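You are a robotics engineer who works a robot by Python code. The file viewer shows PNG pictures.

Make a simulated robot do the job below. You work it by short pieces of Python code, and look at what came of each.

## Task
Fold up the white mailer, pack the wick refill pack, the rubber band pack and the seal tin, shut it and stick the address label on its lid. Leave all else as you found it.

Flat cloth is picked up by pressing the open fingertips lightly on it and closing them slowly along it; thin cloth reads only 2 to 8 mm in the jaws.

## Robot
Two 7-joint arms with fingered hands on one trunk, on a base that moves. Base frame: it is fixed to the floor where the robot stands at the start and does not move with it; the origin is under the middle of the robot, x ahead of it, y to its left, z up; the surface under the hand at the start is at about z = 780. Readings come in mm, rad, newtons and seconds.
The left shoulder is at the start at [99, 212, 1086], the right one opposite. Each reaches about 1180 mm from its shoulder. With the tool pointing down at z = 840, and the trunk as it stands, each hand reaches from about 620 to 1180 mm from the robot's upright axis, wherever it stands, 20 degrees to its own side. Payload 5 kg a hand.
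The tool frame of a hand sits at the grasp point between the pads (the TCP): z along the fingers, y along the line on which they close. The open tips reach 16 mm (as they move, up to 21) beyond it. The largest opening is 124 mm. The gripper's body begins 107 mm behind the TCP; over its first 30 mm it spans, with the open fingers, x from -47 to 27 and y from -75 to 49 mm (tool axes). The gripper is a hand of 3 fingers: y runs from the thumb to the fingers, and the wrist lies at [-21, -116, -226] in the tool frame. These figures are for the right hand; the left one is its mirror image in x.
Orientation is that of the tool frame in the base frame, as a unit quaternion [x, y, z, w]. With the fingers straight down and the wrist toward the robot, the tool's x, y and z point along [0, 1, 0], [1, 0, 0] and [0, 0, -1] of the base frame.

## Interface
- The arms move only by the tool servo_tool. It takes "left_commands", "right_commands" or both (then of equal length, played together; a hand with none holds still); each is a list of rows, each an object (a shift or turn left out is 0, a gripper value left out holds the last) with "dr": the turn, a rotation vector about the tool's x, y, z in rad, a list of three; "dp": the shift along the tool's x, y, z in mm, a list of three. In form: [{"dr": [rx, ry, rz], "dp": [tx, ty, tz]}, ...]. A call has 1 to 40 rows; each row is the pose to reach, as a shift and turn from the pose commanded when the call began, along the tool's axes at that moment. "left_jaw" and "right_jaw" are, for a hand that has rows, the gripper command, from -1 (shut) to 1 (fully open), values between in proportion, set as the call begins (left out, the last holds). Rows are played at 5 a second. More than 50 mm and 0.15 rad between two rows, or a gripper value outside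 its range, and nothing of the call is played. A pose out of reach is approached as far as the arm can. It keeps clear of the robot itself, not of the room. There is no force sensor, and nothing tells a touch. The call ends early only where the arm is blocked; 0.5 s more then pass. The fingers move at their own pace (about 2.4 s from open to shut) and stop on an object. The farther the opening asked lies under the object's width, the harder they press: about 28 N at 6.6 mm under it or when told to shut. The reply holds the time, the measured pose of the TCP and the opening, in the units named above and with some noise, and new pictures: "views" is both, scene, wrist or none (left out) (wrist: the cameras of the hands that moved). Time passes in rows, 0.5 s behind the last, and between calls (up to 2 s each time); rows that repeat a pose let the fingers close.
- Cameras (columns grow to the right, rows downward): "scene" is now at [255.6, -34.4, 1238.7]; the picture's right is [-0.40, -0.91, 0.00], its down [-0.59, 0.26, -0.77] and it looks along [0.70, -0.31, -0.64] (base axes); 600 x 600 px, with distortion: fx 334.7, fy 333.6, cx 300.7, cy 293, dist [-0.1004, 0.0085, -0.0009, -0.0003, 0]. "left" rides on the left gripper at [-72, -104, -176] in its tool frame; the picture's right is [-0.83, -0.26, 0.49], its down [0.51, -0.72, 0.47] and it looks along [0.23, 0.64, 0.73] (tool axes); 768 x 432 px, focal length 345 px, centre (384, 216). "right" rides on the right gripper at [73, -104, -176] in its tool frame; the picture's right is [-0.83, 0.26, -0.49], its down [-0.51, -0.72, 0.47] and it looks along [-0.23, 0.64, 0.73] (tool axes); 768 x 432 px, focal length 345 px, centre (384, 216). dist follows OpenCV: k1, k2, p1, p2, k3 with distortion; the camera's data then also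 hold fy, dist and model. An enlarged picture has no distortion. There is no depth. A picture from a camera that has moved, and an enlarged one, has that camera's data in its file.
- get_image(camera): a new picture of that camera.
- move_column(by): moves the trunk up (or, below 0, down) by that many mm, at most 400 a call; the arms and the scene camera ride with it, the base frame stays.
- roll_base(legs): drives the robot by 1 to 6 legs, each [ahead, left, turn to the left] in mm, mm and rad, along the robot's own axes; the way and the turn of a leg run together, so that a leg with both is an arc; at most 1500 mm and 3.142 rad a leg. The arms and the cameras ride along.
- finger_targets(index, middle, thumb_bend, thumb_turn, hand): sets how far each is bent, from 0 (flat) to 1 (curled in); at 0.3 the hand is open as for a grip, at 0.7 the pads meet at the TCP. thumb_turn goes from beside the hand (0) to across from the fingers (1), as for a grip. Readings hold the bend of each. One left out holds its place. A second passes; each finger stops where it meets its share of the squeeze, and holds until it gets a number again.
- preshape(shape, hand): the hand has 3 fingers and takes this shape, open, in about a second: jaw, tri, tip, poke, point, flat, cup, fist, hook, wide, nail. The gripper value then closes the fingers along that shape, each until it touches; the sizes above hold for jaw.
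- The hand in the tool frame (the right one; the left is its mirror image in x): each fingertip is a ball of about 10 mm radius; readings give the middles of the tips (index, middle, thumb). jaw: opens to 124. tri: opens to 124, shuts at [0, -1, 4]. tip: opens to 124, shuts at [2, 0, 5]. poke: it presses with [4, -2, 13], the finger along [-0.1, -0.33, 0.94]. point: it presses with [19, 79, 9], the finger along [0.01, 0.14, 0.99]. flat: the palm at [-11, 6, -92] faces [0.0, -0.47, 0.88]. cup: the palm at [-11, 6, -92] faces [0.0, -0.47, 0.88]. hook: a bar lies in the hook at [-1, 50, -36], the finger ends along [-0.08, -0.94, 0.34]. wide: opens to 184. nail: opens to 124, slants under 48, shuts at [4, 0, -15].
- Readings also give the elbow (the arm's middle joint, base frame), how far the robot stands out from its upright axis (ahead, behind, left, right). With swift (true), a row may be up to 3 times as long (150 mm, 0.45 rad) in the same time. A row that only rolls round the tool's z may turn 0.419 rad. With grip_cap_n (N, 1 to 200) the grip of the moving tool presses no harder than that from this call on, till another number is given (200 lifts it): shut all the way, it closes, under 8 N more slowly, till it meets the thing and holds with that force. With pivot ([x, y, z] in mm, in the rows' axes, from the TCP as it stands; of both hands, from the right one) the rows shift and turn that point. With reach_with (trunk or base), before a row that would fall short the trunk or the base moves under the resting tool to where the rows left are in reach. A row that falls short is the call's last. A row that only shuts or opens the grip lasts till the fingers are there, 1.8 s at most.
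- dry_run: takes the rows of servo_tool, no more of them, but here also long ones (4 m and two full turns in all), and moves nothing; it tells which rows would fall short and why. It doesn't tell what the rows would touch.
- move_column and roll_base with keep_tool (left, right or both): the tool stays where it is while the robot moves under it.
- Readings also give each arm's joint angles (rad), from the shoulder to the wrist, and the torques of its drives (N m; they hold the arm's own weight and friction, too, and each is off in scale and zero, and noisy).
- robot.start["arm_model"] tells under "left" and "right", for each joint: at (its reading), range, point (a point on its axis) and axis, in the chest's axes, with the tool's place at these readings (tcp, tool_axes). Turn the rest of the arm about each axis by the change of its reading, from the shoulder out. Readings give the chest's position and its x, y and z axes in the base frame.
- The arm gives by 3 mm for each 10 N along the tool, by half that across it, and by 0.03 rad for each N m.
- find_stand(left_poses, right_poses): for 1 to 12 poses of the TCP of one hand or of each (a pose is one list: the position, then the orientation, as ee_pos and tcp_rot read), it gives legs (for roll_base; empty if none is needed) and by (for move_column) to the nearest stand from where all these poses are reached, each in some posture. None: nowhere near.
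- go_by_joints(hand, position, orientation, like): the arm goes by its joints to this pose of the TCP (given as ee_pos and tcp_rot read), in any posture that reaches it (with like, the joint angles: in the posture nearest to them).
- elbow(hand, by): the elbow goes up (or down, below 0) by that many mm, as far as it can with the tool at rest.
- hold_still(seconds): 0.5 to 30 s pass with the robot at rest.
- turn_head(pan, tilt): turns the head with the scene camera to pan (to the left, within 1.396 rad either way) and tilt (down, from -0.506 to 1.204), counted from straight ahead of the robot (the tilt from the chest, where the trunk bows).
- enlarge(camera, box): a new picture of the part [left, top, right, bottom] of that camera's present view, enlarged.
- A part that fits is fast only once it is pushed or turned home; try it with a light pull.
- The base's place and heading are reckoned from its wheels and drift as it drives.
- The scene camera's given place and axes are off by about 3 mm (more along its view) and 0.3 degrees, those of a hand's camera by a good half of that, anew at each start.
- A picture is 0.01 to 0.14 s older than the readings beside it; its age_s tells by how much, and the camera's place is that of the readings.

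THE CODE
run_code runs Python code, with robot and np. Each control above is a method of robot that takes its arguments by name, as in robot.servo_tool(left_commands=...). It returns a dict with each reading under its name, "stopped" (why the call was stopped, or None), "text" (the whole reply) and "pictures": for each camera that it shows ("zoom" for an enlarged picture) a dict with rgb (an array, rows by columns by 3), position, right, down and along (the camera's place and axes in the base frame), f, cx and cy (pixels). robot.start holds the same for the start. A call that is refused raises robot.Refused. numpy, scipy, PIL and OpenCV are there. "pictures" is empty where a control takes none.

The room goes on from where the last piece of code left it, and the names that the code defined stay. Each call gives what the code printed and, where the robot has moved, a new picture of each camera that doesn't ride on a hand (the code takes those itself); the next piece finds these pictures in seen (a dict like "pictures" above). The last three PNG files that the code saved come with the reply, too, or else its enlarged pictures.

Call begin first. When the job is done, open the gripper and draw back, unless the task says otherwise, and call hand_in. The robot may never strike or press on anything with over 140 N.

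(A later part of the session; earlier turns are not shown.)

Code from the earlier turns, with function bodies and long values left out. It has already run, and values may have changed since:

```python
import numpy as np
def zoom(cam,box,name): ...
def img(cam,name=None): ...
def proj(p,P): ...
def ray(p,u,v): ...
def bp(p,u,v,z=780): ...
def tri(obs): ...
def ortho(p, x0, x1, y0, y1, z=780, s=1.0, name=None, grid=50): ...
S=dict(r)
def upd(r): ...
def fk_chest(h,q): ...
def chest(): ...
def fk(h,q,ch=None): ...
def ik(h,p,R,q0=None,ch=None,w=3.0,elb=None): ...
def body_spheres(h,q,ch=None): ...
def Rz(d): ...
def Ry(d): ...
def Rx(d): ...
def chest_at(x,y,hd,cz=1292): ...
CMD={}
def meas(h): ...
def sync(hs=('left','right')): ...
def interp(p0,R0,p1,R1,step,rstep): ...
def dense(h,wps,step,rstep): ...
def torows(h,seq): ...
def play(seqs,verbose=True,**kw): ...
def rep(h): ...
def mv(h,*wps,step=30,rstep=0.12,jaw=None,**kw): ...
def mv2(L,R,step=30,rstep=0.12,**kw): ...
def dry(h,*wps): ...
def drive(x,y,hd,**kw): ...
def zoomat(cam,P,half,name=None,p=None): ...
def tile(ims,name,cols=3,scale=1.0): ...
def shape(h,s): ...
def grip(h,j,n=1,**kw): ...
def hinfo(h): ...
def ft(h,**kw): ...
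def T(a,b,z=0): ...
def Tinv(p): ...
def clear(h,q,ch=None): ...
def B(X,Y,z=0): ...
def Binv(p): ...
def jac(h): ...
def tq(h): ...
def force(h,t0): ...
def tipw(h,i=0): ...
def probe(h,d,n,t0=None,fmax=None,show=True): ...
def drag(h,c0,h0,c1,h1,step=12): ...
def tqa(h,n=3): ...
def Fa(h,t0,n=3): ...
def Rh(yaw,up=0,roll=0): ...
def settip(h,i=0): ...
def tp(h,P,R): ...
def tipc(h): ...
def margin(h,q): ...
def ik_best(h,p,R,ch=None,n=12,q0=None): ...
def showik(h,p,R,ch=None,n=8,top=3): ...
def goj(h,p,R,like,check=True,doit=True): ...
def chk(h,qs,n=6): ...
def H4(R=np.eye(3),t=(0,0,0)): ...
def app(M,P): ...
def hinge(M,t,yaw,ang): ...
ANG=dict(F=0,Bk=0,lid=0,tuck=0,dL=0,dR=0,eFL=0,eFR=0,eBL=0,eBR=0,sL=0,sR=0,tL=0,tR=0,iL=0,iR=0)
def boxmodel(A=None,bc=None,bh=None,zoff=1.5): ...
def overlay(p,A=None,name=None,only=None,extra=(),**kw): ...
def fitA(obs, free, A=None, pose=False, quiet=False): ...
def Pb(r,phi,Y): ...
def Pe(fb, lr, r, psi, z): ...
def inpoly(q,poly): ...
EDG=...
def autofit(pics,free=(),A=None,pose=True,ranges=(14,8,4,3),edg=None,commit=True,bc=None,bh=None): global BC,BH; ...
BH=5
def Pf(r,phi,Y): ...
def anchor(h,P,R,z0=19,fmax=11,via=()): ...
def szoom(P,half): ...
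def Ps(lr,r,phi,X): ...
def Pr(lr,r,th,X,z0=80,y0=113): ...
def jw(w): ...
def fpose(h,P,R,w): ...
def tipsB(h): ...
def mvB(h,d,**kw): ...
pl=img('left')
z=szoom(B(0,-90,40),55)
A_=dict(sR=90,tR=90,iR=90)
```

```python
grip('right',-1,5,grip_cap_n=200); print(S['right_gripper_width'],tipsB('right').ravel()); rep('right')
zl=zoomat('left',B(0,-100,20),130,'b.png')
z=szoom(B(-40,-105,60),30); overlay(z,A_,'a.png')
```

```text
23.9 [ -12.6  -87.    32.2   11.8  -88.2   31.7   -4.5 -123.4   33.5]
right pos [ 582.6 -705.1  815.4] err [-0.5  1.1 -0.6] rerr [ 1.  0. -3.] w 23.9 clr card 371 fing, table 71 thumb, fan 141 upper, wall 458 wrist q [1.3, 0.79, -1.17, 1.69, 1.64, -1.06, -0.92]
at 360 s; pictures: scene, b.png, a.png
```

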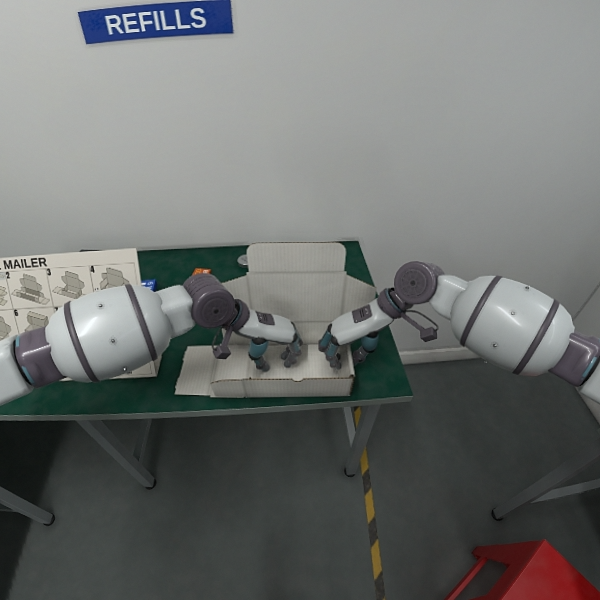

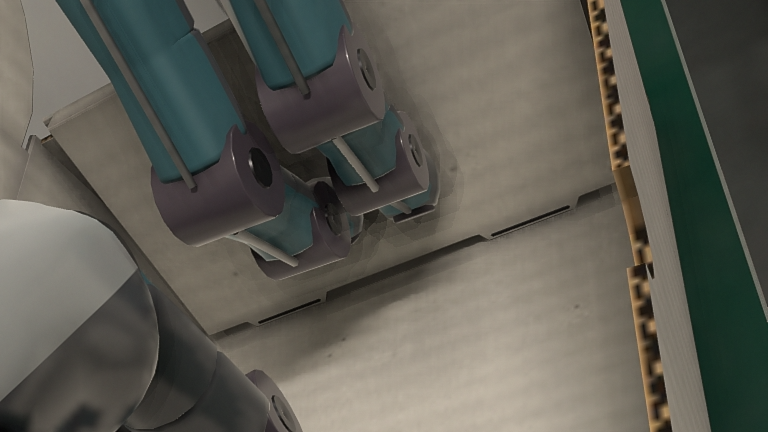

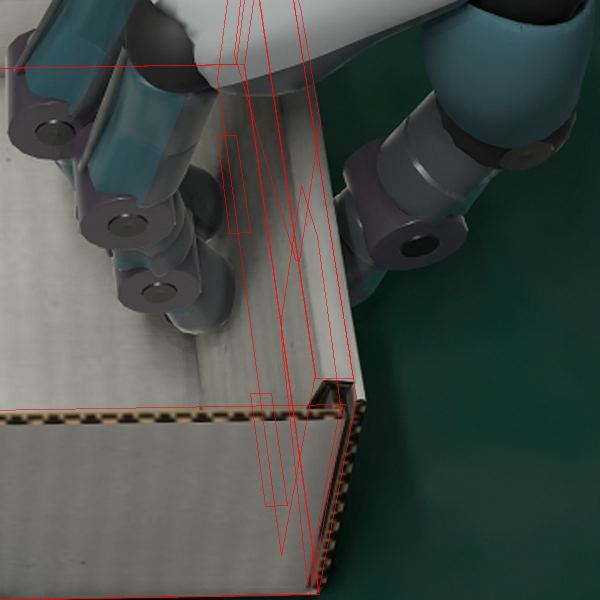

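```python
grip('right',jw(32),3); print(S['right_gripper_width'],tipsB('right').ravel())
mv('right',(B(-4,-106,21),Rh(BH+90,0)),step=4,verbose=False); print(S['right_gripper_width'],tipsB('right').ravel())
mv('right',B(-4,-108,21),jaw=-1,verbose=False); grip('right',-1,6); print(S['right_gripper_width'],tipsB('right').ravel()); rep('right')
zl=zoomat('left',B(0,-100,20),130,'b.png')
```

```text
29.4 [ -12.7  -86.7   32.3   11.7  -84.8   32.2   -5.1 -135.7   32.2]
31.4 [ -12.3  -81.    13.8   11.6  -80.4   14.3   -4.7 -131.7   16.4]
14.4 [ -12.6  -97.    16.6   11.3  -95.9   16.3   -4.7 -120.7   17.1]
right pos [ 583.3 -707.2  799.5] err [ 0.4 -3.  -1.5] rerr [-2. -0. -3.] w 14.4 clr card 369 fing, table 57 thumb, fan 144 upper, wall 458 wrist q [1.31, 0.78, -1.2, 1.68, 1.6, -1.06, -0.91]
at 366 s; pictures: scene, b.png
```

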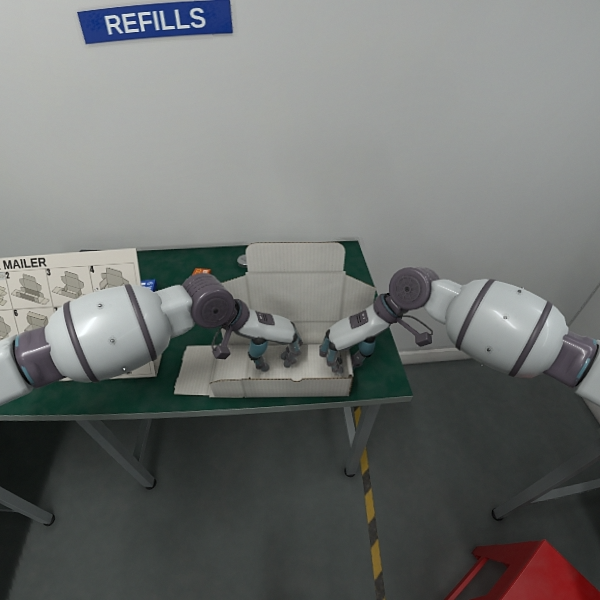

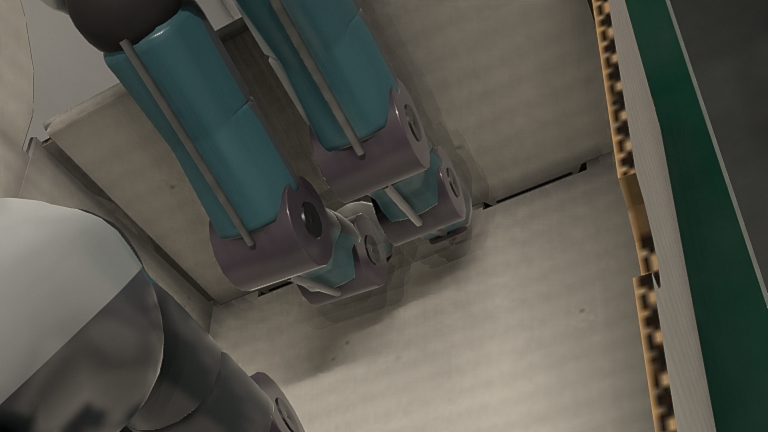

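```python
grip('right',jw(40),4)
mvB('right',[0,0,100],step=15)
mv('right',(B(-40,-190,190),Rh(BH+60,0)))
zl=zoomat('left',B(0,-100,20),130,'b.png')
z=szoom(B(0,-60,40),70)
ANG.update(sR=90,tR=90,iR=90,eBR=90,eFR=90)
E2={k:v for k,v in EDG.items() if k not in('sR','iR','slot2','slot3','eFR','eBR')}
autofit([z],['Bk','F','lid'],ranges=(6,4,3),edg=E2)
overlay(z,None,'a.png')
```

```text
right pos [ 583.8 -704.   901.1] err [0.9 0.2 0.1] rerr [ 2. -2. -1.] w 39.6 clr card 378 fing, table 159 thumb, fan 137 upper, wall 458 wrist q [1.41, 0.81, -1.15, 1.78, 1.65, -1.16, -0.8]
right pos [ 555.8 -790.1  970.2] err [ 0.3 -0.6  0.2] rerr [ 3. -3. -0.] w 39.6 clr card 477 fing, table 227 thumb, fan 83 upper, wall 508 fing q [1.4, 1.09, -1.09, 2.06, 1.46, -1.02, -0.2]
fit {'Bk': 87.4, 'F': 91.7, 'lid': -5.7} [ 573.8 -596.3    5.6] n 40 med 0.36
at 372 s; pictures: scene, b.png, a.png
```

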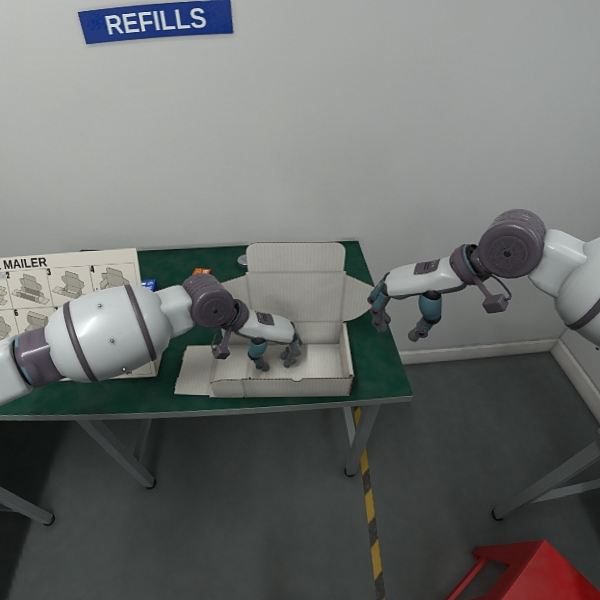

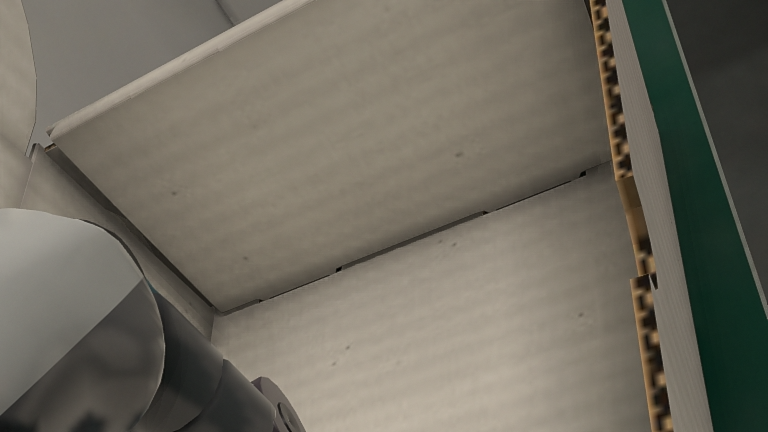

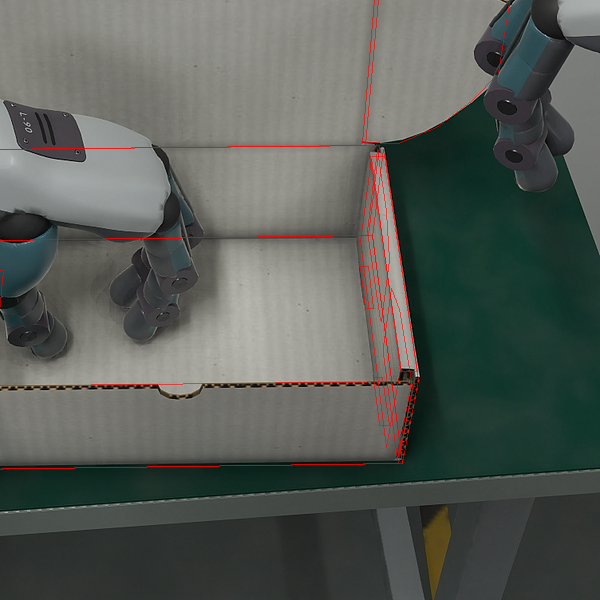

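```python
BC=np.array([575.5,-596.5,0]); BH=5.8
mv('left',CMD['left'][0]+[0,0,30],step=10,verbose=False)
mv('left',(B(-20,70,150),Rh(BH-60)),([470,-470,1050],Rh(-20)))
RG=Rh(BH+90,0)
mv('right',(B(-4,-110,130),RG),(B(-4,-110,45),RG),step=20)
grip('right',-1,6); print(S['right_gripper_width'],tipsB('right').ravel())
c1=T(85,145)*[1,1,0]
drag('right',BC,BH,c1,22,step=10)
BC=c1; BH=22
grip('right',jw(40),4); mvB('right',[0,0,100],step=15)
z=szoom(B(0,40,60),125)
autofit([z],['Bk','F','lid','dL','eFL','eBL'],ranges=(12,8,4,3),edg=E2)
overlay(z,None,'a.png'); print(Tinv(BC))
```

```text
left pos [ 470.1 -470.2 1051.3] err [ 0.1 -0.2  1.3] rerr [-8. -6.  2.] w 30.6 clr card 260 fing, table 308 thumb, fan 839 cam, wall 525 fing q [1.52, 1.06, -1.1, 2.4, 1.0, -1.34, 0.86]
right pos [ 583.4 -707.3  824.2] err [ 0.8 -1.  -0.8] rerr [ 0. -2.  1.] w 39.6 clr card 371 fing, table 80 thumb, fan 140 upper, wall 459 wrist q [1.34, 0.79, -1.19, 1.71, 1.61, -1.08, -0.88]
7.2 [ -12.  -100.5   40.8   12.   -98.5   39.    -3.3 -123.5   40.9]
right pos [ 619.5 -804.9  826.8] err [-2.2 -0.3  1.8] rerr [ 6. -1.  1.] w 7.0 clr card 474 fing, table 83 thumb, fan 133 upper, wall 408 fore q [1.36, 0.82, -1.14, 1.5, 1.81, -1.33, -1.37]
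right pos [ 620.3 -805.4  925.3] err [-1.4 -0.8  0.3] rerr [ 2. -2.  3.] w 40.1 clr card 483 fing, table 183 thumb, fan 128 upper, wall 406 fore q [1.48, 0.86, -1.13, 1.59, 1.87, -1.41, -1.26]
fit {'Bk': 87.2, 'F': 90.5, 'lid': -1.4, 'dL': -0.3, 'eFL': -1.9, 'eBL': 1.0} [ 585.6 -697.9   18.7] n 206 med 0.39
[  86.9  147.9 -780. ]
at 388 s; pictures: scene, a.png
```

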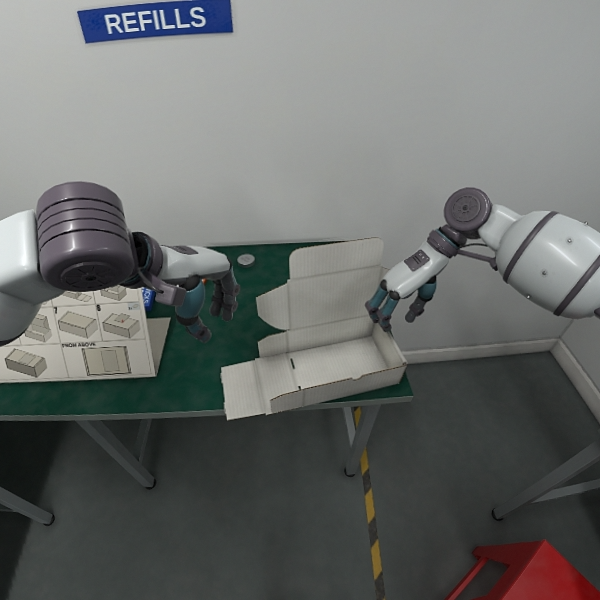

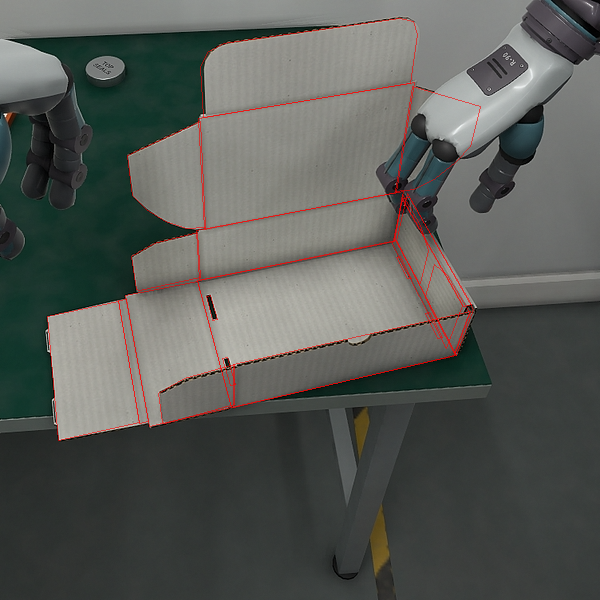

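```python
mv('right',(B(-10,-90,150),Rh(BH+55,0)),jaw=jw(20))
t0R=anchor('right',B(0,-48,0),Rh(BH+50,0),fmax=13,via=[(B(0,-48,120),Rh(BH+50,0))])
shape('left','point'); upd(robot.hold_still(seconds=1.5)); hinfo('left'); settip('left')
RE=Rh(BH-80,8)
wps=[tp('left',B(0,240,150),Rh(BH-60,5)),tp('left',B(100,235,75),RE),tp('left',B(110,190,45),RE),tp('left',B(105,168,38),RE)]
q=None
for w in wps+[tp('left',Pe(1,1,55,118,38),RE)]:
    q,e=ik('left',*w,q0=q,w=1); print(np.round(q,2),round(e),clear('left',q))
print([Binv(p) for p in ([835,-290,790],[915,-290,790],[965,-390,790])])
```

```text
right pos [ 604.6 -787.8  930.1] err [-0.4 -1.5  0.1] rerr [-0. -2.  3.] w 23.0 clr card 465 fing, table 187 thumb, fan 93 upper, wall 463 fing q [1.42, 1.0, -1.13, 1.86, 1.57, -1.03, -0.49]
anchor right [-0.6 -1.6 13. ] card 414 fing, table 57 thumb, fan 110 upper, wall 456 fing
point 119.0 [0.28, 1.0, 1.0, 0.87] [[-18.7, 77.6, 0.2], [13.9, -9.4, -69.9], [-23.3, 35.9, -32.6]]
[ 1.3  1.3 -1.2  2.3  1.1 -0.8  0.2] 0 card 176 palm, table 176 thumb, fan 899 fing, wall 537 fing
[ 1.2  1.  -1.1  1.7  1.7 -0.8 -0.7] 0 card 26 wrist, table 94 thumb, fan 956 fing, wall 423 fing
[ 1.2  0.9 -1.1  1.7  1.6 -0.8 -0.7] 0 card 16 wrist, table 64 thumb, fan 927 fing, wall 406 fing
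[ 1.2  0.9 -1.1  1.7  1.6 -0.8 -0.7] 0 card 32 wrist, table 57 thumb, fan 907 fing, wall 407 fing
[ 1.2  0.8 -1.1  1.9  1.3 -0.8 -0.3] 0 card 131 fore, table 57 thumb, fan 797 fing, wall 471 fing
[array([367.3, 306.1,  10. ]), array([443. , 280.4,  10. ]), array([458.2, 169.7,  10. ])]
at 397 s; pictures: scene
```

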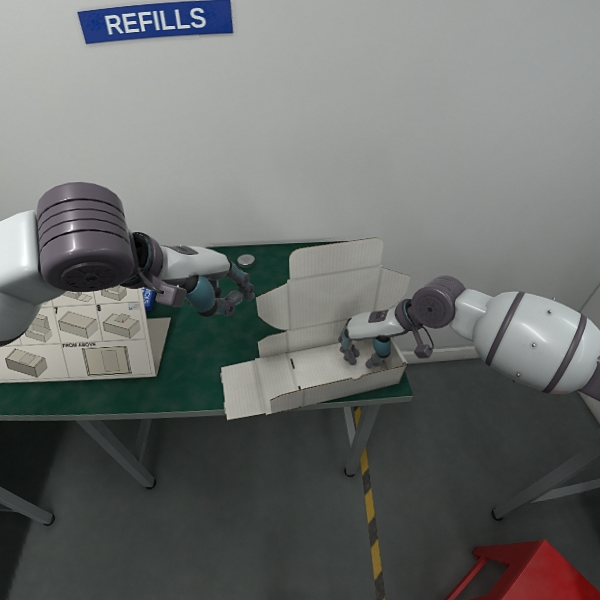

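```python
RE=Rh(BH-60,3)
wps=[tp('left',B(0,230,130),Rh(BH-50,3)),tp('left',B(70,215,75),RE),tp('left',B(104,200,48),RE),tp('left',B(104,170,38),RE)]
q=None; ok=True
for w in wps+[tp('left',Pe(1,1,55,118,38),RE)]:
    q,e=ik('left',*w,q0=q,w=1); c=clear('left',q); print(np.round(q,2),round(e),c); ok&=int(c.split()[1])>55
if ok:
    mv('left',*wps,step=18)
    z=szoom(B(30,100,60),90); i0=overlay(z)
    mv('left',*[tp('left',Pe(1,1,55,ps,38),RE) for ps in (-15,0,20,40,60,80,100,118)],step=8)
    mv('left',tp('left',B(12,120,38),RE),tp('left',B(0,180,70),RE),step=10)
    z=szoom(B(0,60,60),100)
    autofit([z],['Bk','F','lid','eBL'],A=dict(eBL=87),ranges=(8,5,3),edg=E2)
    tile([i0,overlay(z)],'a.png',2)
```

```text
[ 1.3  1.2 -1.2  2.3  0.8 -0.9  0.6] 0 card 188 palm, table 161 thumb, fan 886 fing, wall 540 fing
[ 1.3  1.1 -1.3  2.   1.1 -0.7  0.1] 0 card 107 palm, table 106 thumb, fan 914 fing, wall 462 fing
[ 1.3  1.  -1.3  1.9  1.1 -0.7  0.1] 0 card 78 wrist, table 79 thumb, fan 921 fing, wall 426 fing
[ 1.3  1.  -1.3  1.9  1.1 -0.7  0.1] 0 card 89 wrist, table 69 thumb, fan 898 fing, wall 421 fing
[ 1.3  0.8 -1.3  2.   0.8 -0.9  0.4] 0 card 184 fore, table 69 thumb, fan 787 fing, wall 483 fing
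left pos [ 584.8 -438.   813.8] err [ 1.3  0.3 -0.3] rerr [-1.  1.  6.] w 119.0 clr card 89 wrist, table 69 thumb, fan 899 fing, wall 419 fing q [1.33, 0.97, -1.31, 1.88, 1.06, -0.73, 0.15]
left pos [ 537.6 -541.3  815.7] err [0.1 1.2 1.6] rerr [-4. -2.  3.] w 0.0 clr card 184 fore, table 71 thumb, fan 788 fing, wall 482 fing q [1.26, 0.85, -1.28, 2.02, 0.79, -0.87, 0.42]
left pos [ 482.3 -461.5  847. ] err [0.5 0.8 0.9] rerr [-0. -0.  1.] w 119.2 clr card 175 palm, table 101 thumb, fan 851 fing, wall 526 fing q [1.24, 1.08, -1.27, 2.17, 0.88, -0.8, 0.36]
fit {'Bk': 87.6, 'F': 90.4, 'lid': -2.2, 'eBL': 82.2} [ 585.3 -698.3   18.7] n 188 med 0.48
at 409 s; pictures: scene, a.png
```

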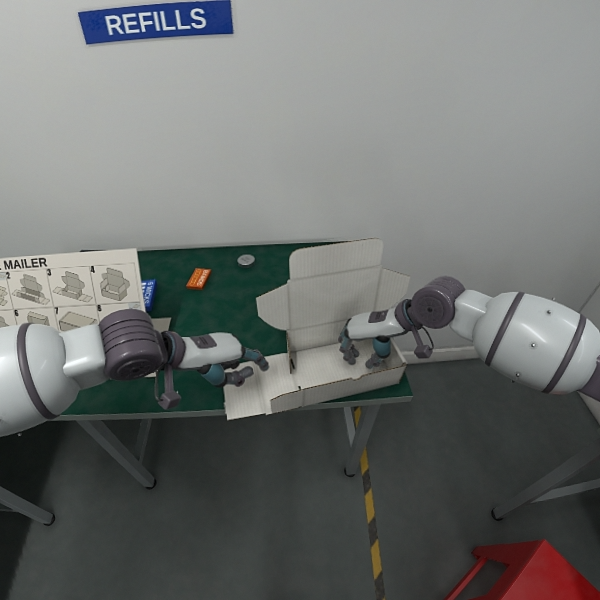

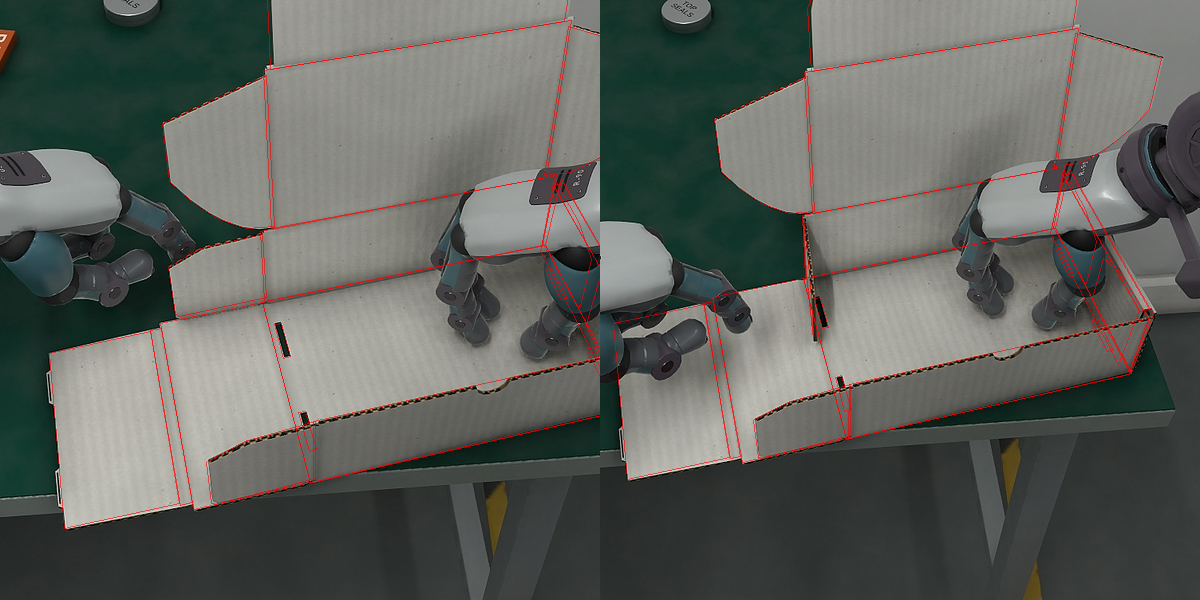

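```python
RE=Rh(BH-52,6)
wps=[tp('left',B(-60,215,110),RE),tp('left',B(-112,205,70),RE),tp('left',B(-112,168,42),RE)]
w2=[tp('left',Pe(-1,1,55,ps,40),RE) for ps in (-15,0,20,40,60,80,100,119)]
dry('left',*wps,*w2)
mv('left',*wps,step=18); mv('left',*w2,step=8)
mv('left',tp('left',B(-30,120,40),RE),tp('left',B(-40,175,70),RE),step=10)
z=szoom(B(0,60,60),100)
autofit([z],['Bk','F','lid','eBL','eFL'],A=dict(eFL=87,F=88),ranges=(8,5,3),edg=E2)
overlay(z,None,'a.png'); print(Tinv(B(-69,275)),Tinv(B(-69,250)),Tinv(B(-69,200)))
```

```text
every row is in reach
left fingertips at the last pose, as now bent (base frame): [[532.0, -626.0, 822.0], [473.0, -547.0, 881.0], [494.0, -606.0, 849.0]]
left pos [ 371.5 -517.4  814.3] err [ 0.3 -0.5  0.2] rerr [ 0. -0.  0.] w 119.2 clr card 265 palm, table 66 thumb, fan 796 fing, wall 642 fing q [0.98, 1.07, -1.26, 2.41, 0.33, -0.93, 0.81]
left pos [ 479.5 -566.2  812.9] err [1.7 2.  0.8] rerr [ 0. -0.  5.] w 119.2 clr card 237 fore, table 64 thumb, fan 759 fing, wall 544 fing q [1.14, 0.86, -1.27, 2.19, 0.47, -0.97, 0.73]
left pos [ 438.2 -487.5  844.2] err [ 1.  -0.2  2.1] rerr [-4. -5.  0.] w 0.0 clr card 217 palm, table 95 thumb, fan 828 fing, wall 571 fing q [1.13, 1.09, -1.25, 2.32, 0.55, -0.87, 0.7]
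fit {'Bk': 87.2, 'F': 90.0, 'lid': -1.3, 'eBL': 82.0, 'eFL': 85.3} [ 586.  -698.4   18.8] n 174 med 0.39
[-25.8 407.3   0. ] [-21.7 382.6   0. ] [-13.6 333.3   0. ]
at 420 s; pictures: scene, a.png
```

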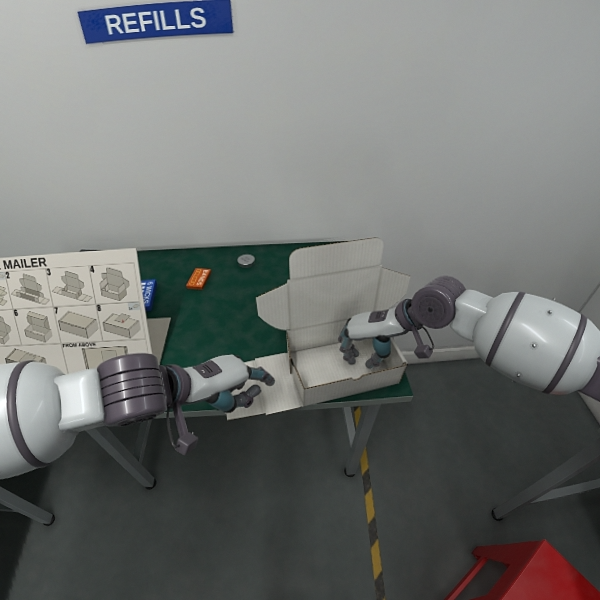

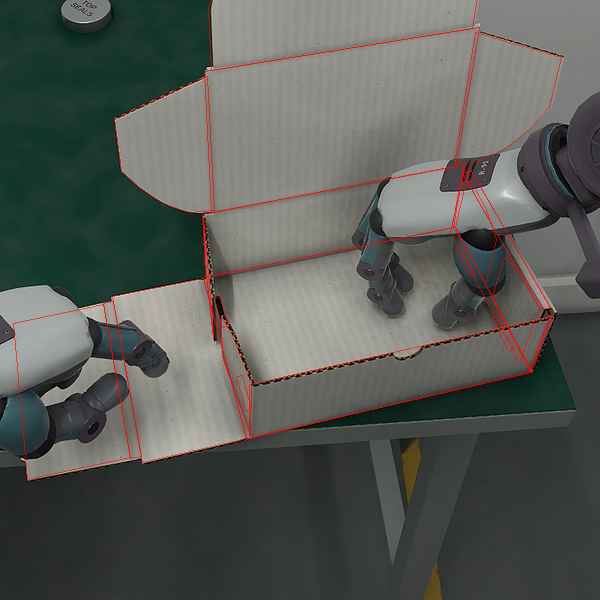

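```python
print(Tinv(bp(z,0,459,780)),Tinv(bp(z,575,409,780)))
RS=Rh(BH-48,22)
wps=[tp('left',B(-95,250,65),RS),tp('left',B(-100,275,40),RS),tp('left',B(-100,275,-28),RS)]
dry('left',*wps,tp('left',B(-58,257,-28),RS))
mv('left',*wps,step=15); print(S['left_elbow'])
mv('left',tp('left',B(-59,257,-28),RS),step=8); print(Tinv(tipw('left')))
mv('left',tp('left',B(-59,257,16),RS),step=6); print(Tinv(tipw('left')))
z=szoom(B(0,160,40),85); pl=img('left')
overlay(z,None,'a.png'); overlay(pl,None,'b.png')
```

```text
[ -6.5 429.1   0. ] [-1.1 -2.2  0. ]
every row is in reach
left fingertips at the last pose, as now bent (base frame): [[448.0, -474.0, 752.0], [372.0, -394.0, 785.0], [403.0, -453.0, 768.0]]
left pos [ 349.3 -418.9  722.7] err [ 0.4  0.1 -0.4] rerr [-4. -4. -1.] w 0.0 clr card 184 fing, table -43 thumb, fan 919 fing, wall 664 fing q [0.46, 1.24, -1.02, 2.22, -0.58, -0.42, 1.45]
[-40.9, 3.5, 1099.3]
left pos [ 393.7 -422.5  724.2] err [0.2 0.3 1.1] rerr [-5. -0. -5.] w 0.0 clr card 159 fing, table -43 thumb, fan 917 fing, wall 621 fing q [0.58, 1.19, -1.07, 2.16, -0.42, -0.41, 1.33]
[-12.9 391.2 -26. ]
left pos [ 394.1 -423.6  766.6] err [ 0.6 -0.8 -0.5] rerr [-4.  1. -3.] w 118.7 clr card 173 fing, table 1 thumb, fan 906 fing, wall 621 fing q [0.67, 1.25, -1.11, 2.25, -0.32, -0.45, 1.3]
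[-12.2 390.6  16. ]
at 427 s; pictures: scene, a.png, b.png
```

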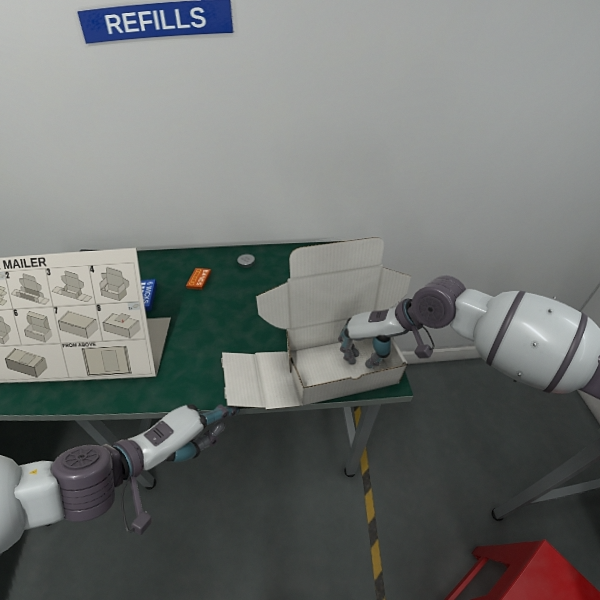

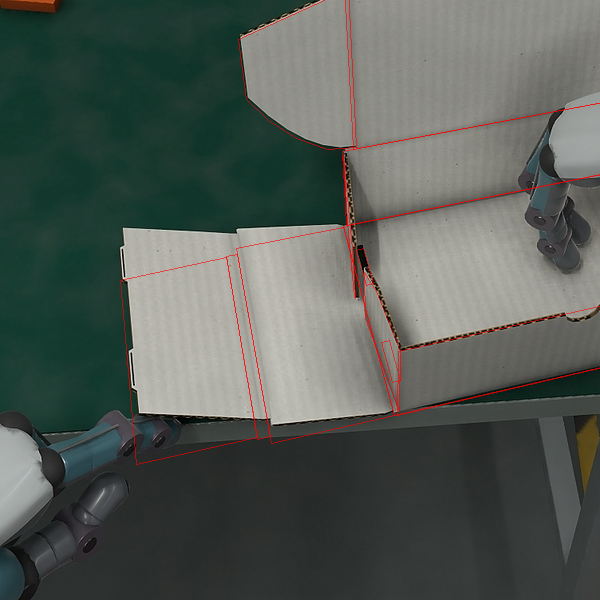

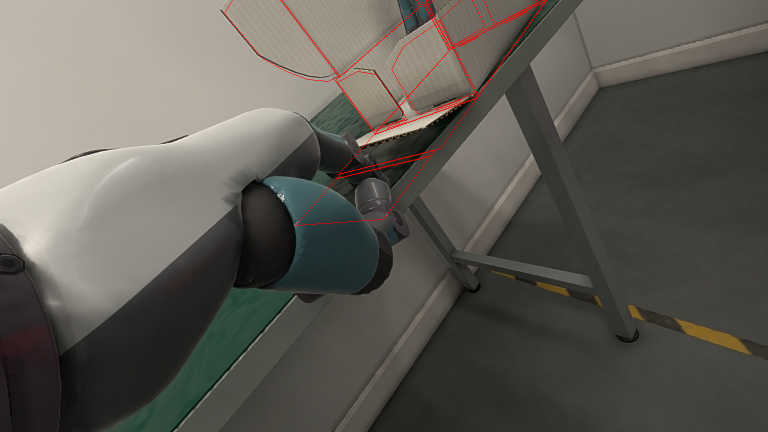

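```python
RS2=Rh(BH-55,18)
mv('left',tp('left',Ps(1,135,15,-40),RS),tp('left',Ps(1,113,28,-22),RS),tp('left',Ps(1,92,42,-10),RS2),step=7)
z=szoom(B(20,130,60),80); i0=overlay(z)
mv('left',tp('left',Ps(1,78,58,-5),RS2),tp('left',Ps(1,68,70,-5),RS2),tp('left',Ps(1,65,78,-5),RS2),step=5); print(Binv(tipw('left')))
z=szoom(B(20,130,60),80); pl=img('left'); pr=img('right')
tile([i0,overlay(z,dict(sL=90))],'a.png',2); tile([overlay(pl,dict(sL=90)),overlay(pr,dict(sL=90))],'b.png',2)
```

```text
left pos [ 469.5 -468.2  819.9] err [0.7 1.2 0.6] rerr [-6. -3.  2.] w 0.0 clr card 175 palm, table 59 thumb, fan 857 fing, wall 551 fing q [1.11, 1.16, -1.33, 2.21, 0.29, -0.5, 0.83]
left pos [ 491.1 -519.1  821.3] err [-0.1  0.6  0. ] rerr [-5. -7.  5.] w 0.0 clr card 200 wrist, table 58 thumb, fan 811 fing, wall 538 fing q [1.15, 1.04, -1.34, 2.19, 0.28, -0.6, 0.85]
[ -4.  130.1  66.7]
at 435 s; pictures: scene, a.png, b.png
```

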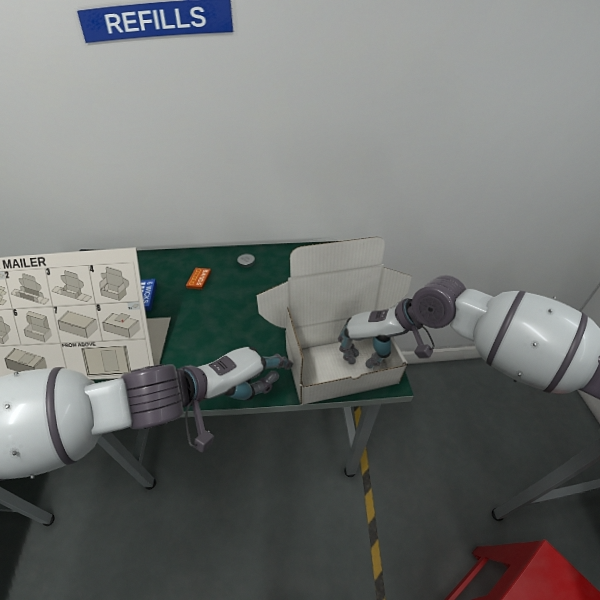

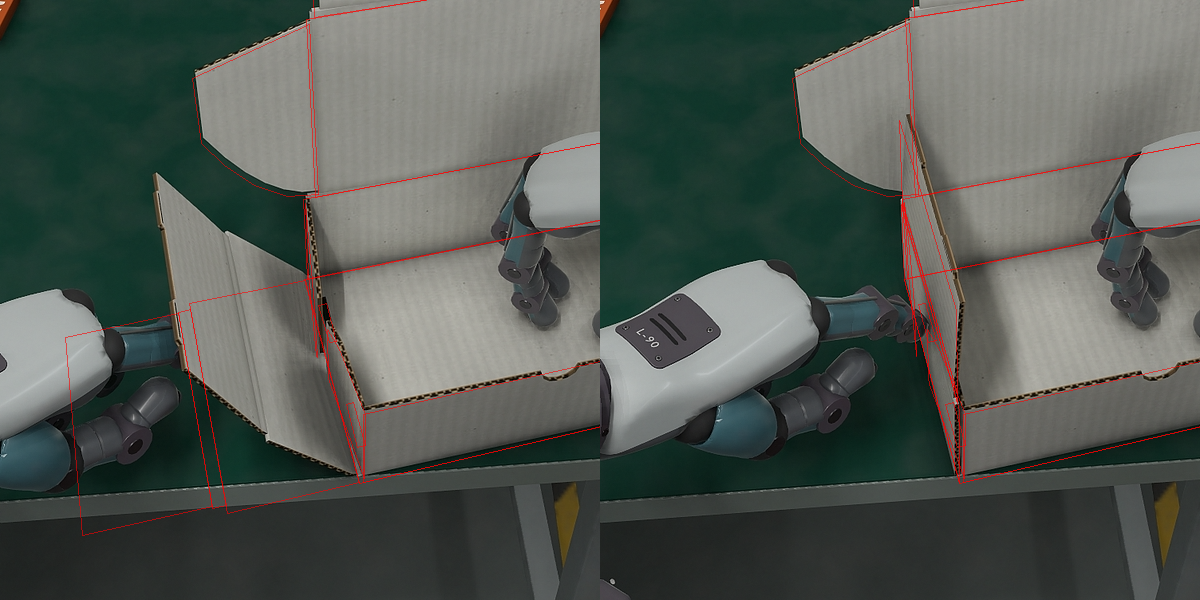

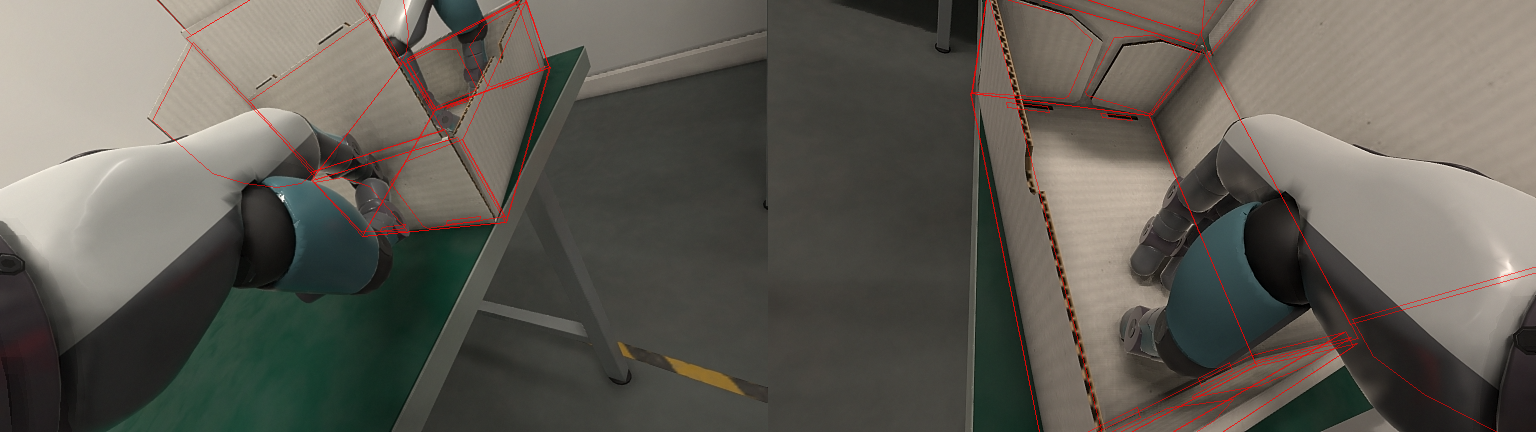

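```python
ANG.update(sL=90,tL=2,iL=2,eBL=90,eFL=90)
E3={'front':[1,3],'tuck':[0,3,6],'dL':[2,3,4,5],'dR':[2,3,4,5],'sL':[0,2],'iL':[0,1,2],'back':[3],'lid':[1]}
z=szoom(B(0,30,80),120); autofit([z],['Bk','lid'],ranges=(7,4,3),edg=E3)
autofit([pl],[],ranges=(12,7,4,3),edg=E3,commit=False)
wps=[tp('left',B(-5,125,95),RS2),tp('left',Pr(1,55,-10,-5),Rh(BH-60,12)),tp('left',Pr(1,56,10,-5),Rh(BH-64,6)),tp('left',Pr(1,57,30,-5),Rh(BH-68,0)),tp('left',Pr(1,58,55,-5),Rh(BH-70,-8)),tp('left',Pr(1,60,77,-5),Rh(BH-70,-15))]
dry('left',*wps)
mv('left',*wps,step=6,rstep=0.05); print(Binv(tipw('left')))
z=szoom(B(0,60,60),75); A_=dict(sL=90,tL=45,iL=45); i0=overlay(z,A_)
tile([i0],'a.png')
```

```text
fit {'Bk': 88.2, 'lid': -2.7} [ 588.2 -696.9   17.4] n 218 med 0.56
fit {} [ 594.4 -699.4   18.4] n 101 med 0.05
every row is in reach
left fingertips at the last pose, as now bent (base frame): [[569.0, -646.0, 874.0], [554.0, -574.0, 964.0], [546.0, -624.0, 916.0]]
left pos [ 536.9 -574.6  894.5] err [0.5 0.9 0.7] rerr [-6. -6.  2.] w 0.0 clr card 198 fore, table 140 fing, fan 727 fing, wall 485 fing q [1.71, 0.7, -1.58, 1.95, 1.22, -1.11, 0.29]
[-4.6 54.8 95.3]
at 441 s; pictures: scene, a.png
```

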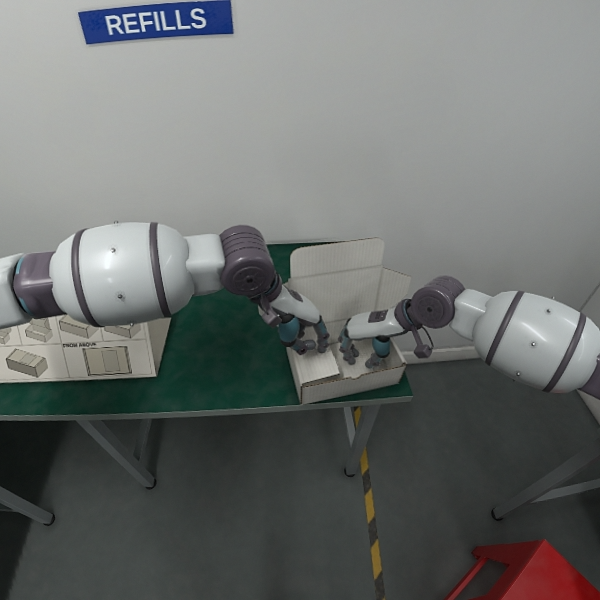

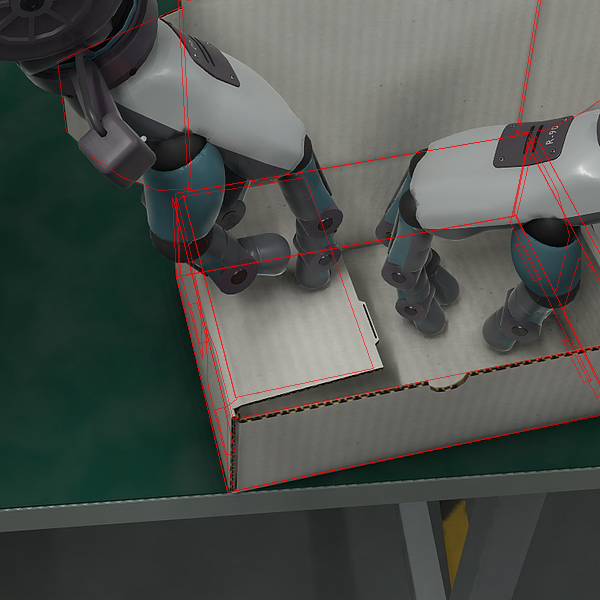

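```python
mvB('left',[0,-2,2],verbose=False)
shape('left','jaw'); upd(robot.hold_still(seconds=1.0)); print(tipsB('left').ravel())
ws=np.linspace(118,54,6)[1:]
for k,w in enumerate(ws):
    s=(k+1)/5
    R=Rh(BH-70-17*s,-15+25*s); Pf_=B(14*(1-s)+2*s,66-8*s,93-3*s)
    mv('left',fpose('left',Pf_,R,w),jaw=jw(w),step=12,rstep=0.06,verbose=False)
    print(round(w),S['left_gripper_width'],tipsB('left').ravel())
rep('left')
mvB('left',[0,1,-3],step=4,verbose=False); print(tipsB('left').ravel())
z=szoom(B(0,70,60),70); i0=overlay(z,A_); pr=img('right')
overlay(z,A_,'a.png'); overlay(pr,A_,'b.png')
```

```text
[  1.4  62.1  93.5  24.8  68.8  93.5 -37.2 194.4 131.5]
105 102.7 [ -0.2  61.3  93.2  23.8  68.5  94.4 -27.5 181.8 117. ]
92 91.2 [ -2.7  60.6  93.5  20.7  64.9  93.2 -19.2 171.2 104.5]
80 78.1 [ -3.8  59.9  92.6  20.   63.9  93.7 -12.  158.9  94.2]
67 55.6 [ -6.2  69.6  90.7  16.   65.3  91.   -7.1 135.7  86.4]
54 50.4 [ -9.2  61.8  90.4  13.3  60.8  90.7  -4.6 125.   80.4]
left pos [ 556.4 -606.9  868.3] err [0.4 0.6 0.2] rerr [-5.  0.  3.] w 50.4 clr card 160 fore, table 114 thumb, fan 714 fing, wall 484 wrist q [1.55, 0.79, -1.52, 1.89, 1.44, -0.63, -0.29]
[-11.5  58.6  87.8  13.5  60.3  87.2  -6.4 133.9  75.2]
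at 450 s; pictures: scene, a.png, b.png
```

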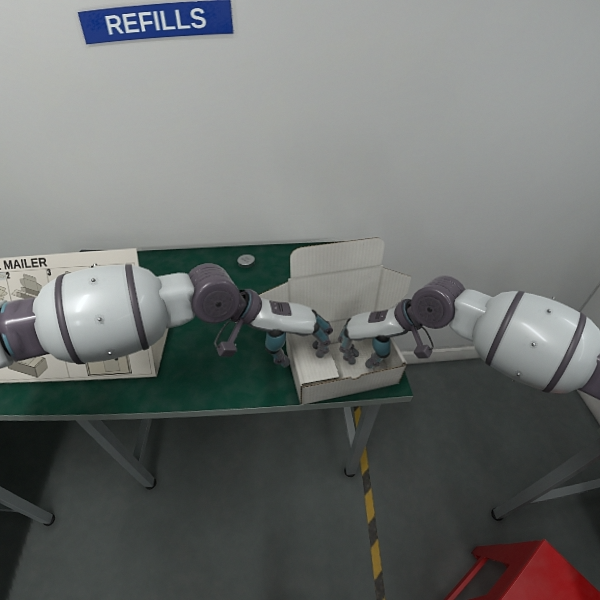

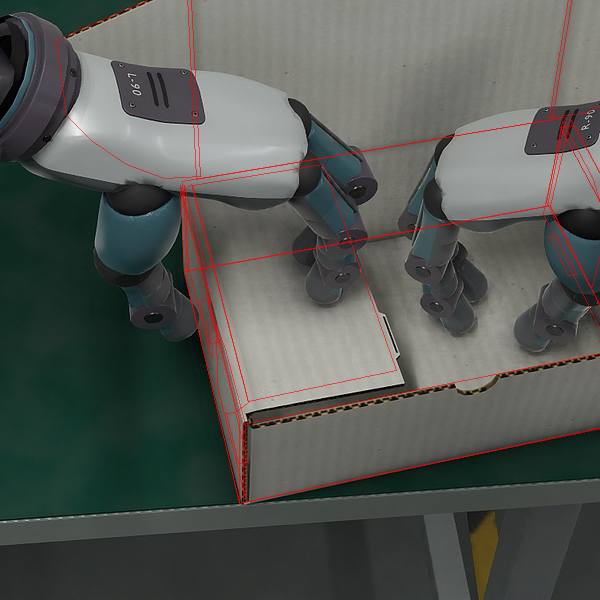

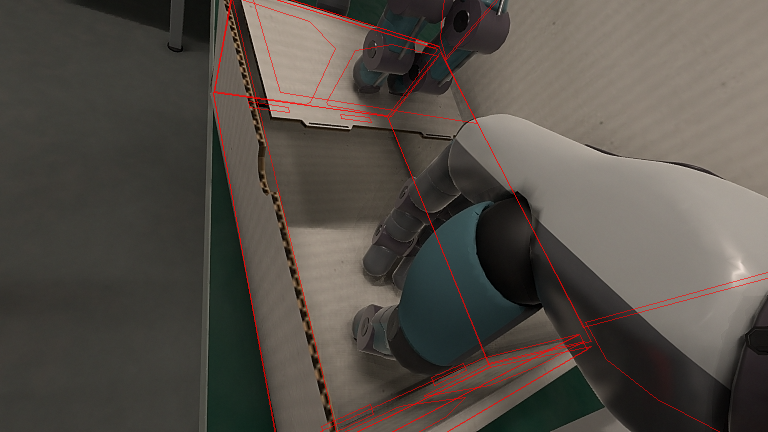

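```python
mvB('left',[0,0,-30],step=4,verbose=False); print(tipsB('left').ravel())
for w,fy,fz,up in [(48,62,48,9),(40,69,40,7),(34,75,32,4),(32,78,24,2),(31,79,17,0)]:
    mv('left',fpose('left',B(2,fy,fz),Rh(BH-89,up),w),jaw=jw(w),step=4,rstep=0.03,verbose=False)
    print(w,S['left_gripper_width'],tipsB('left').ravel())
rep('left')
zr=zoomat('right',B(0,100,20),130); 
mv('left',(B(-2,107,21.5),Rh(BH-90,0)),jaw=-1,verbose=False,step=2); grip('left',-1,6); print(S['left_gripper_width'],tipsB('left').ravel()); rep('left')
zr2=zoomat('right',B(0,100,20),130); tile([zr,zr2],'a.png',2)
```

```text
[-10.8  58.   59.2  14.2  59.7  58.6  -5.6 133.2  46.4]
48 48.6 [-11.7  61.1  48.6  13.5  61.6  49.2  -2.7 128.4  38.7]
40 45.5 [ -8.9  65.9  41.5  13.3  65.   42.   -2.6 126.1  34.2]
34 34.8 [ -8.8  76.5  32.5  15.1  75.5  33.   -2.  126.4  31. ]
32 31.0 [-10.4  79.7  23.7  13.2  79.2  24.3  -2.7 126.5  24.1]
31 30.1 [ -9.9  78.   19.7  14.5  77.3  20.4  -2.2 124.8  21.5]
left pos [ 556.  -599.9  804.8] err [ 1.4 -1.9  3.2] rerr [-8. -1.  4.] w 30.1 clr card 141 fore, table 60 thumb, fan 719 fing, wall 476 wrist q [1.56, 0.71, -1.59, 1.8, 1.38, -0.73, -0.29]
12.7 [-10.4  96.4  18.8  15.2  95.3  19.   -1.1 120.3  19.7]
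left pos [ 554.8 -593.8  802.2] err [0.6 1.6 0.7] rerr [-0.  2.  1.] w 12.7 clr card 138 fore, table 57 thumb, fan 725 fing, wall 473 wrist q [1.56, 0.72, -1.59, 1.79, 1.4, -0.74, -0.33]
at 459 s; pictures: scene, a.png
```

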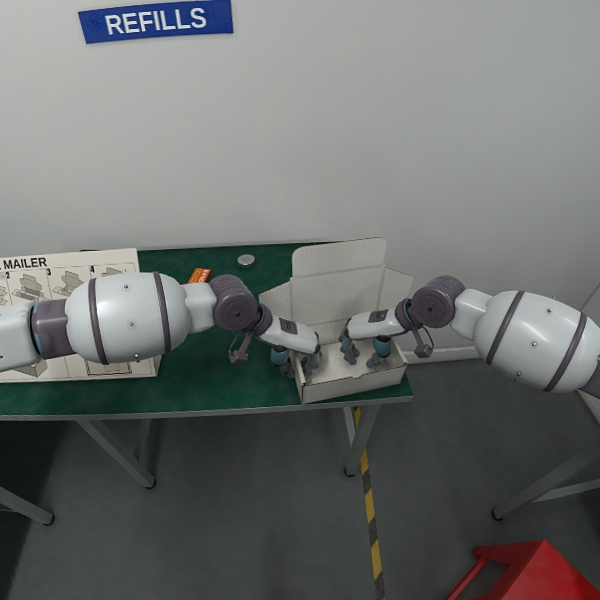

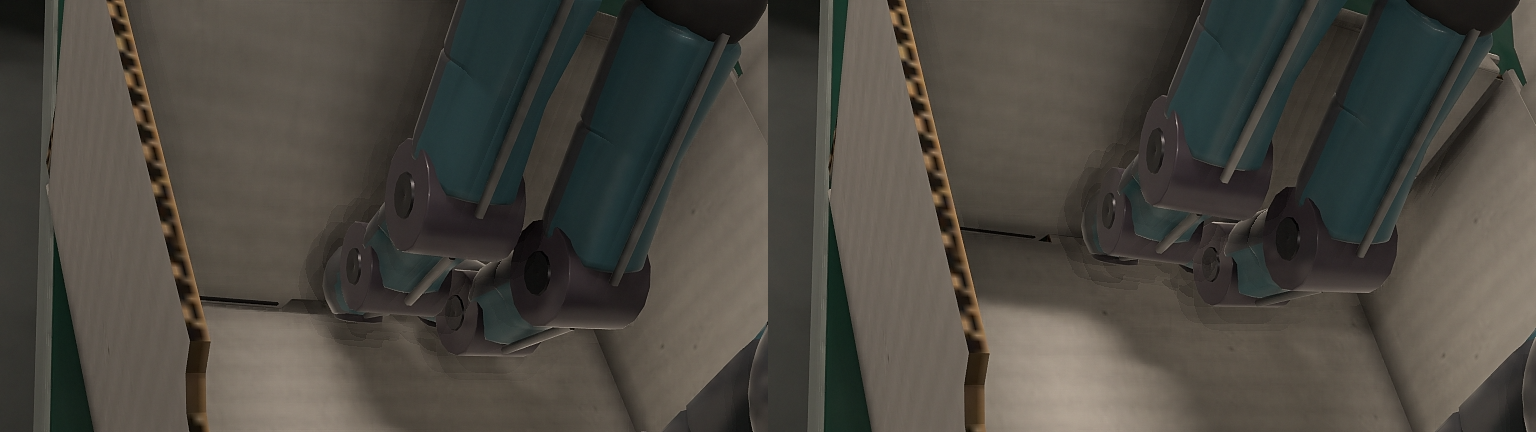

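```python
grip('left',jw(40),4)
mvB('left',[0,0,105],step=15)
mv('left',(B(-50,190,200),Rh(BH-60,0)))
zr=zoomat('right',B(0,100,25),130,'b.png')
ANG.update(sL=90,tL=90,iL=90)
E4={'front':[0,1,2,3],'tuck':[0,3,6],'dL':[2,3,4,5],'dR':[2,3,4,5],'sL':[1,3],'sR':[1],'back':[3],'lid':[1]}
z=szoom(B(0,0,100),115); autofit([z],['Bk','lid','F','dL','dR'],A=dict(Bk=86),ranges=(10,6,4,3),edg=E4)
overlay(z,None,'a.png')
```

```text
left pos [ 553.2 -593.6  906.1] err [-1.   1.8 -0.4] rerr [ 1. -4. -1.] w 39.1 clr card 177 fore, table 166 thumb, fan 710 fing, wall 475 wrist q [1.68, 0.75, -1.54, 1.9, 1.47, -0.85, -0.26]
left pos [ 484.7 -531.3  978.3] err [ 1.1 -0.7 -1.7] rerr [-4. -2.  4.] w 39.1 clr card 278 palm, table 235 thumb, fan 774 fing, wall 533 fing q [1.72, 0.98, -1.5, 2.27, 1.05, -0.99, 0.56]
fit {'Bk': 87.5, 'lid': -1.8, 'F': 89.8, 'dL': 2.3, 'dR': 12.3} [ 589.1 -700.5   16.6] n 219 med 0.56
at 465 s; pictures: scene, b.png, a.png
```

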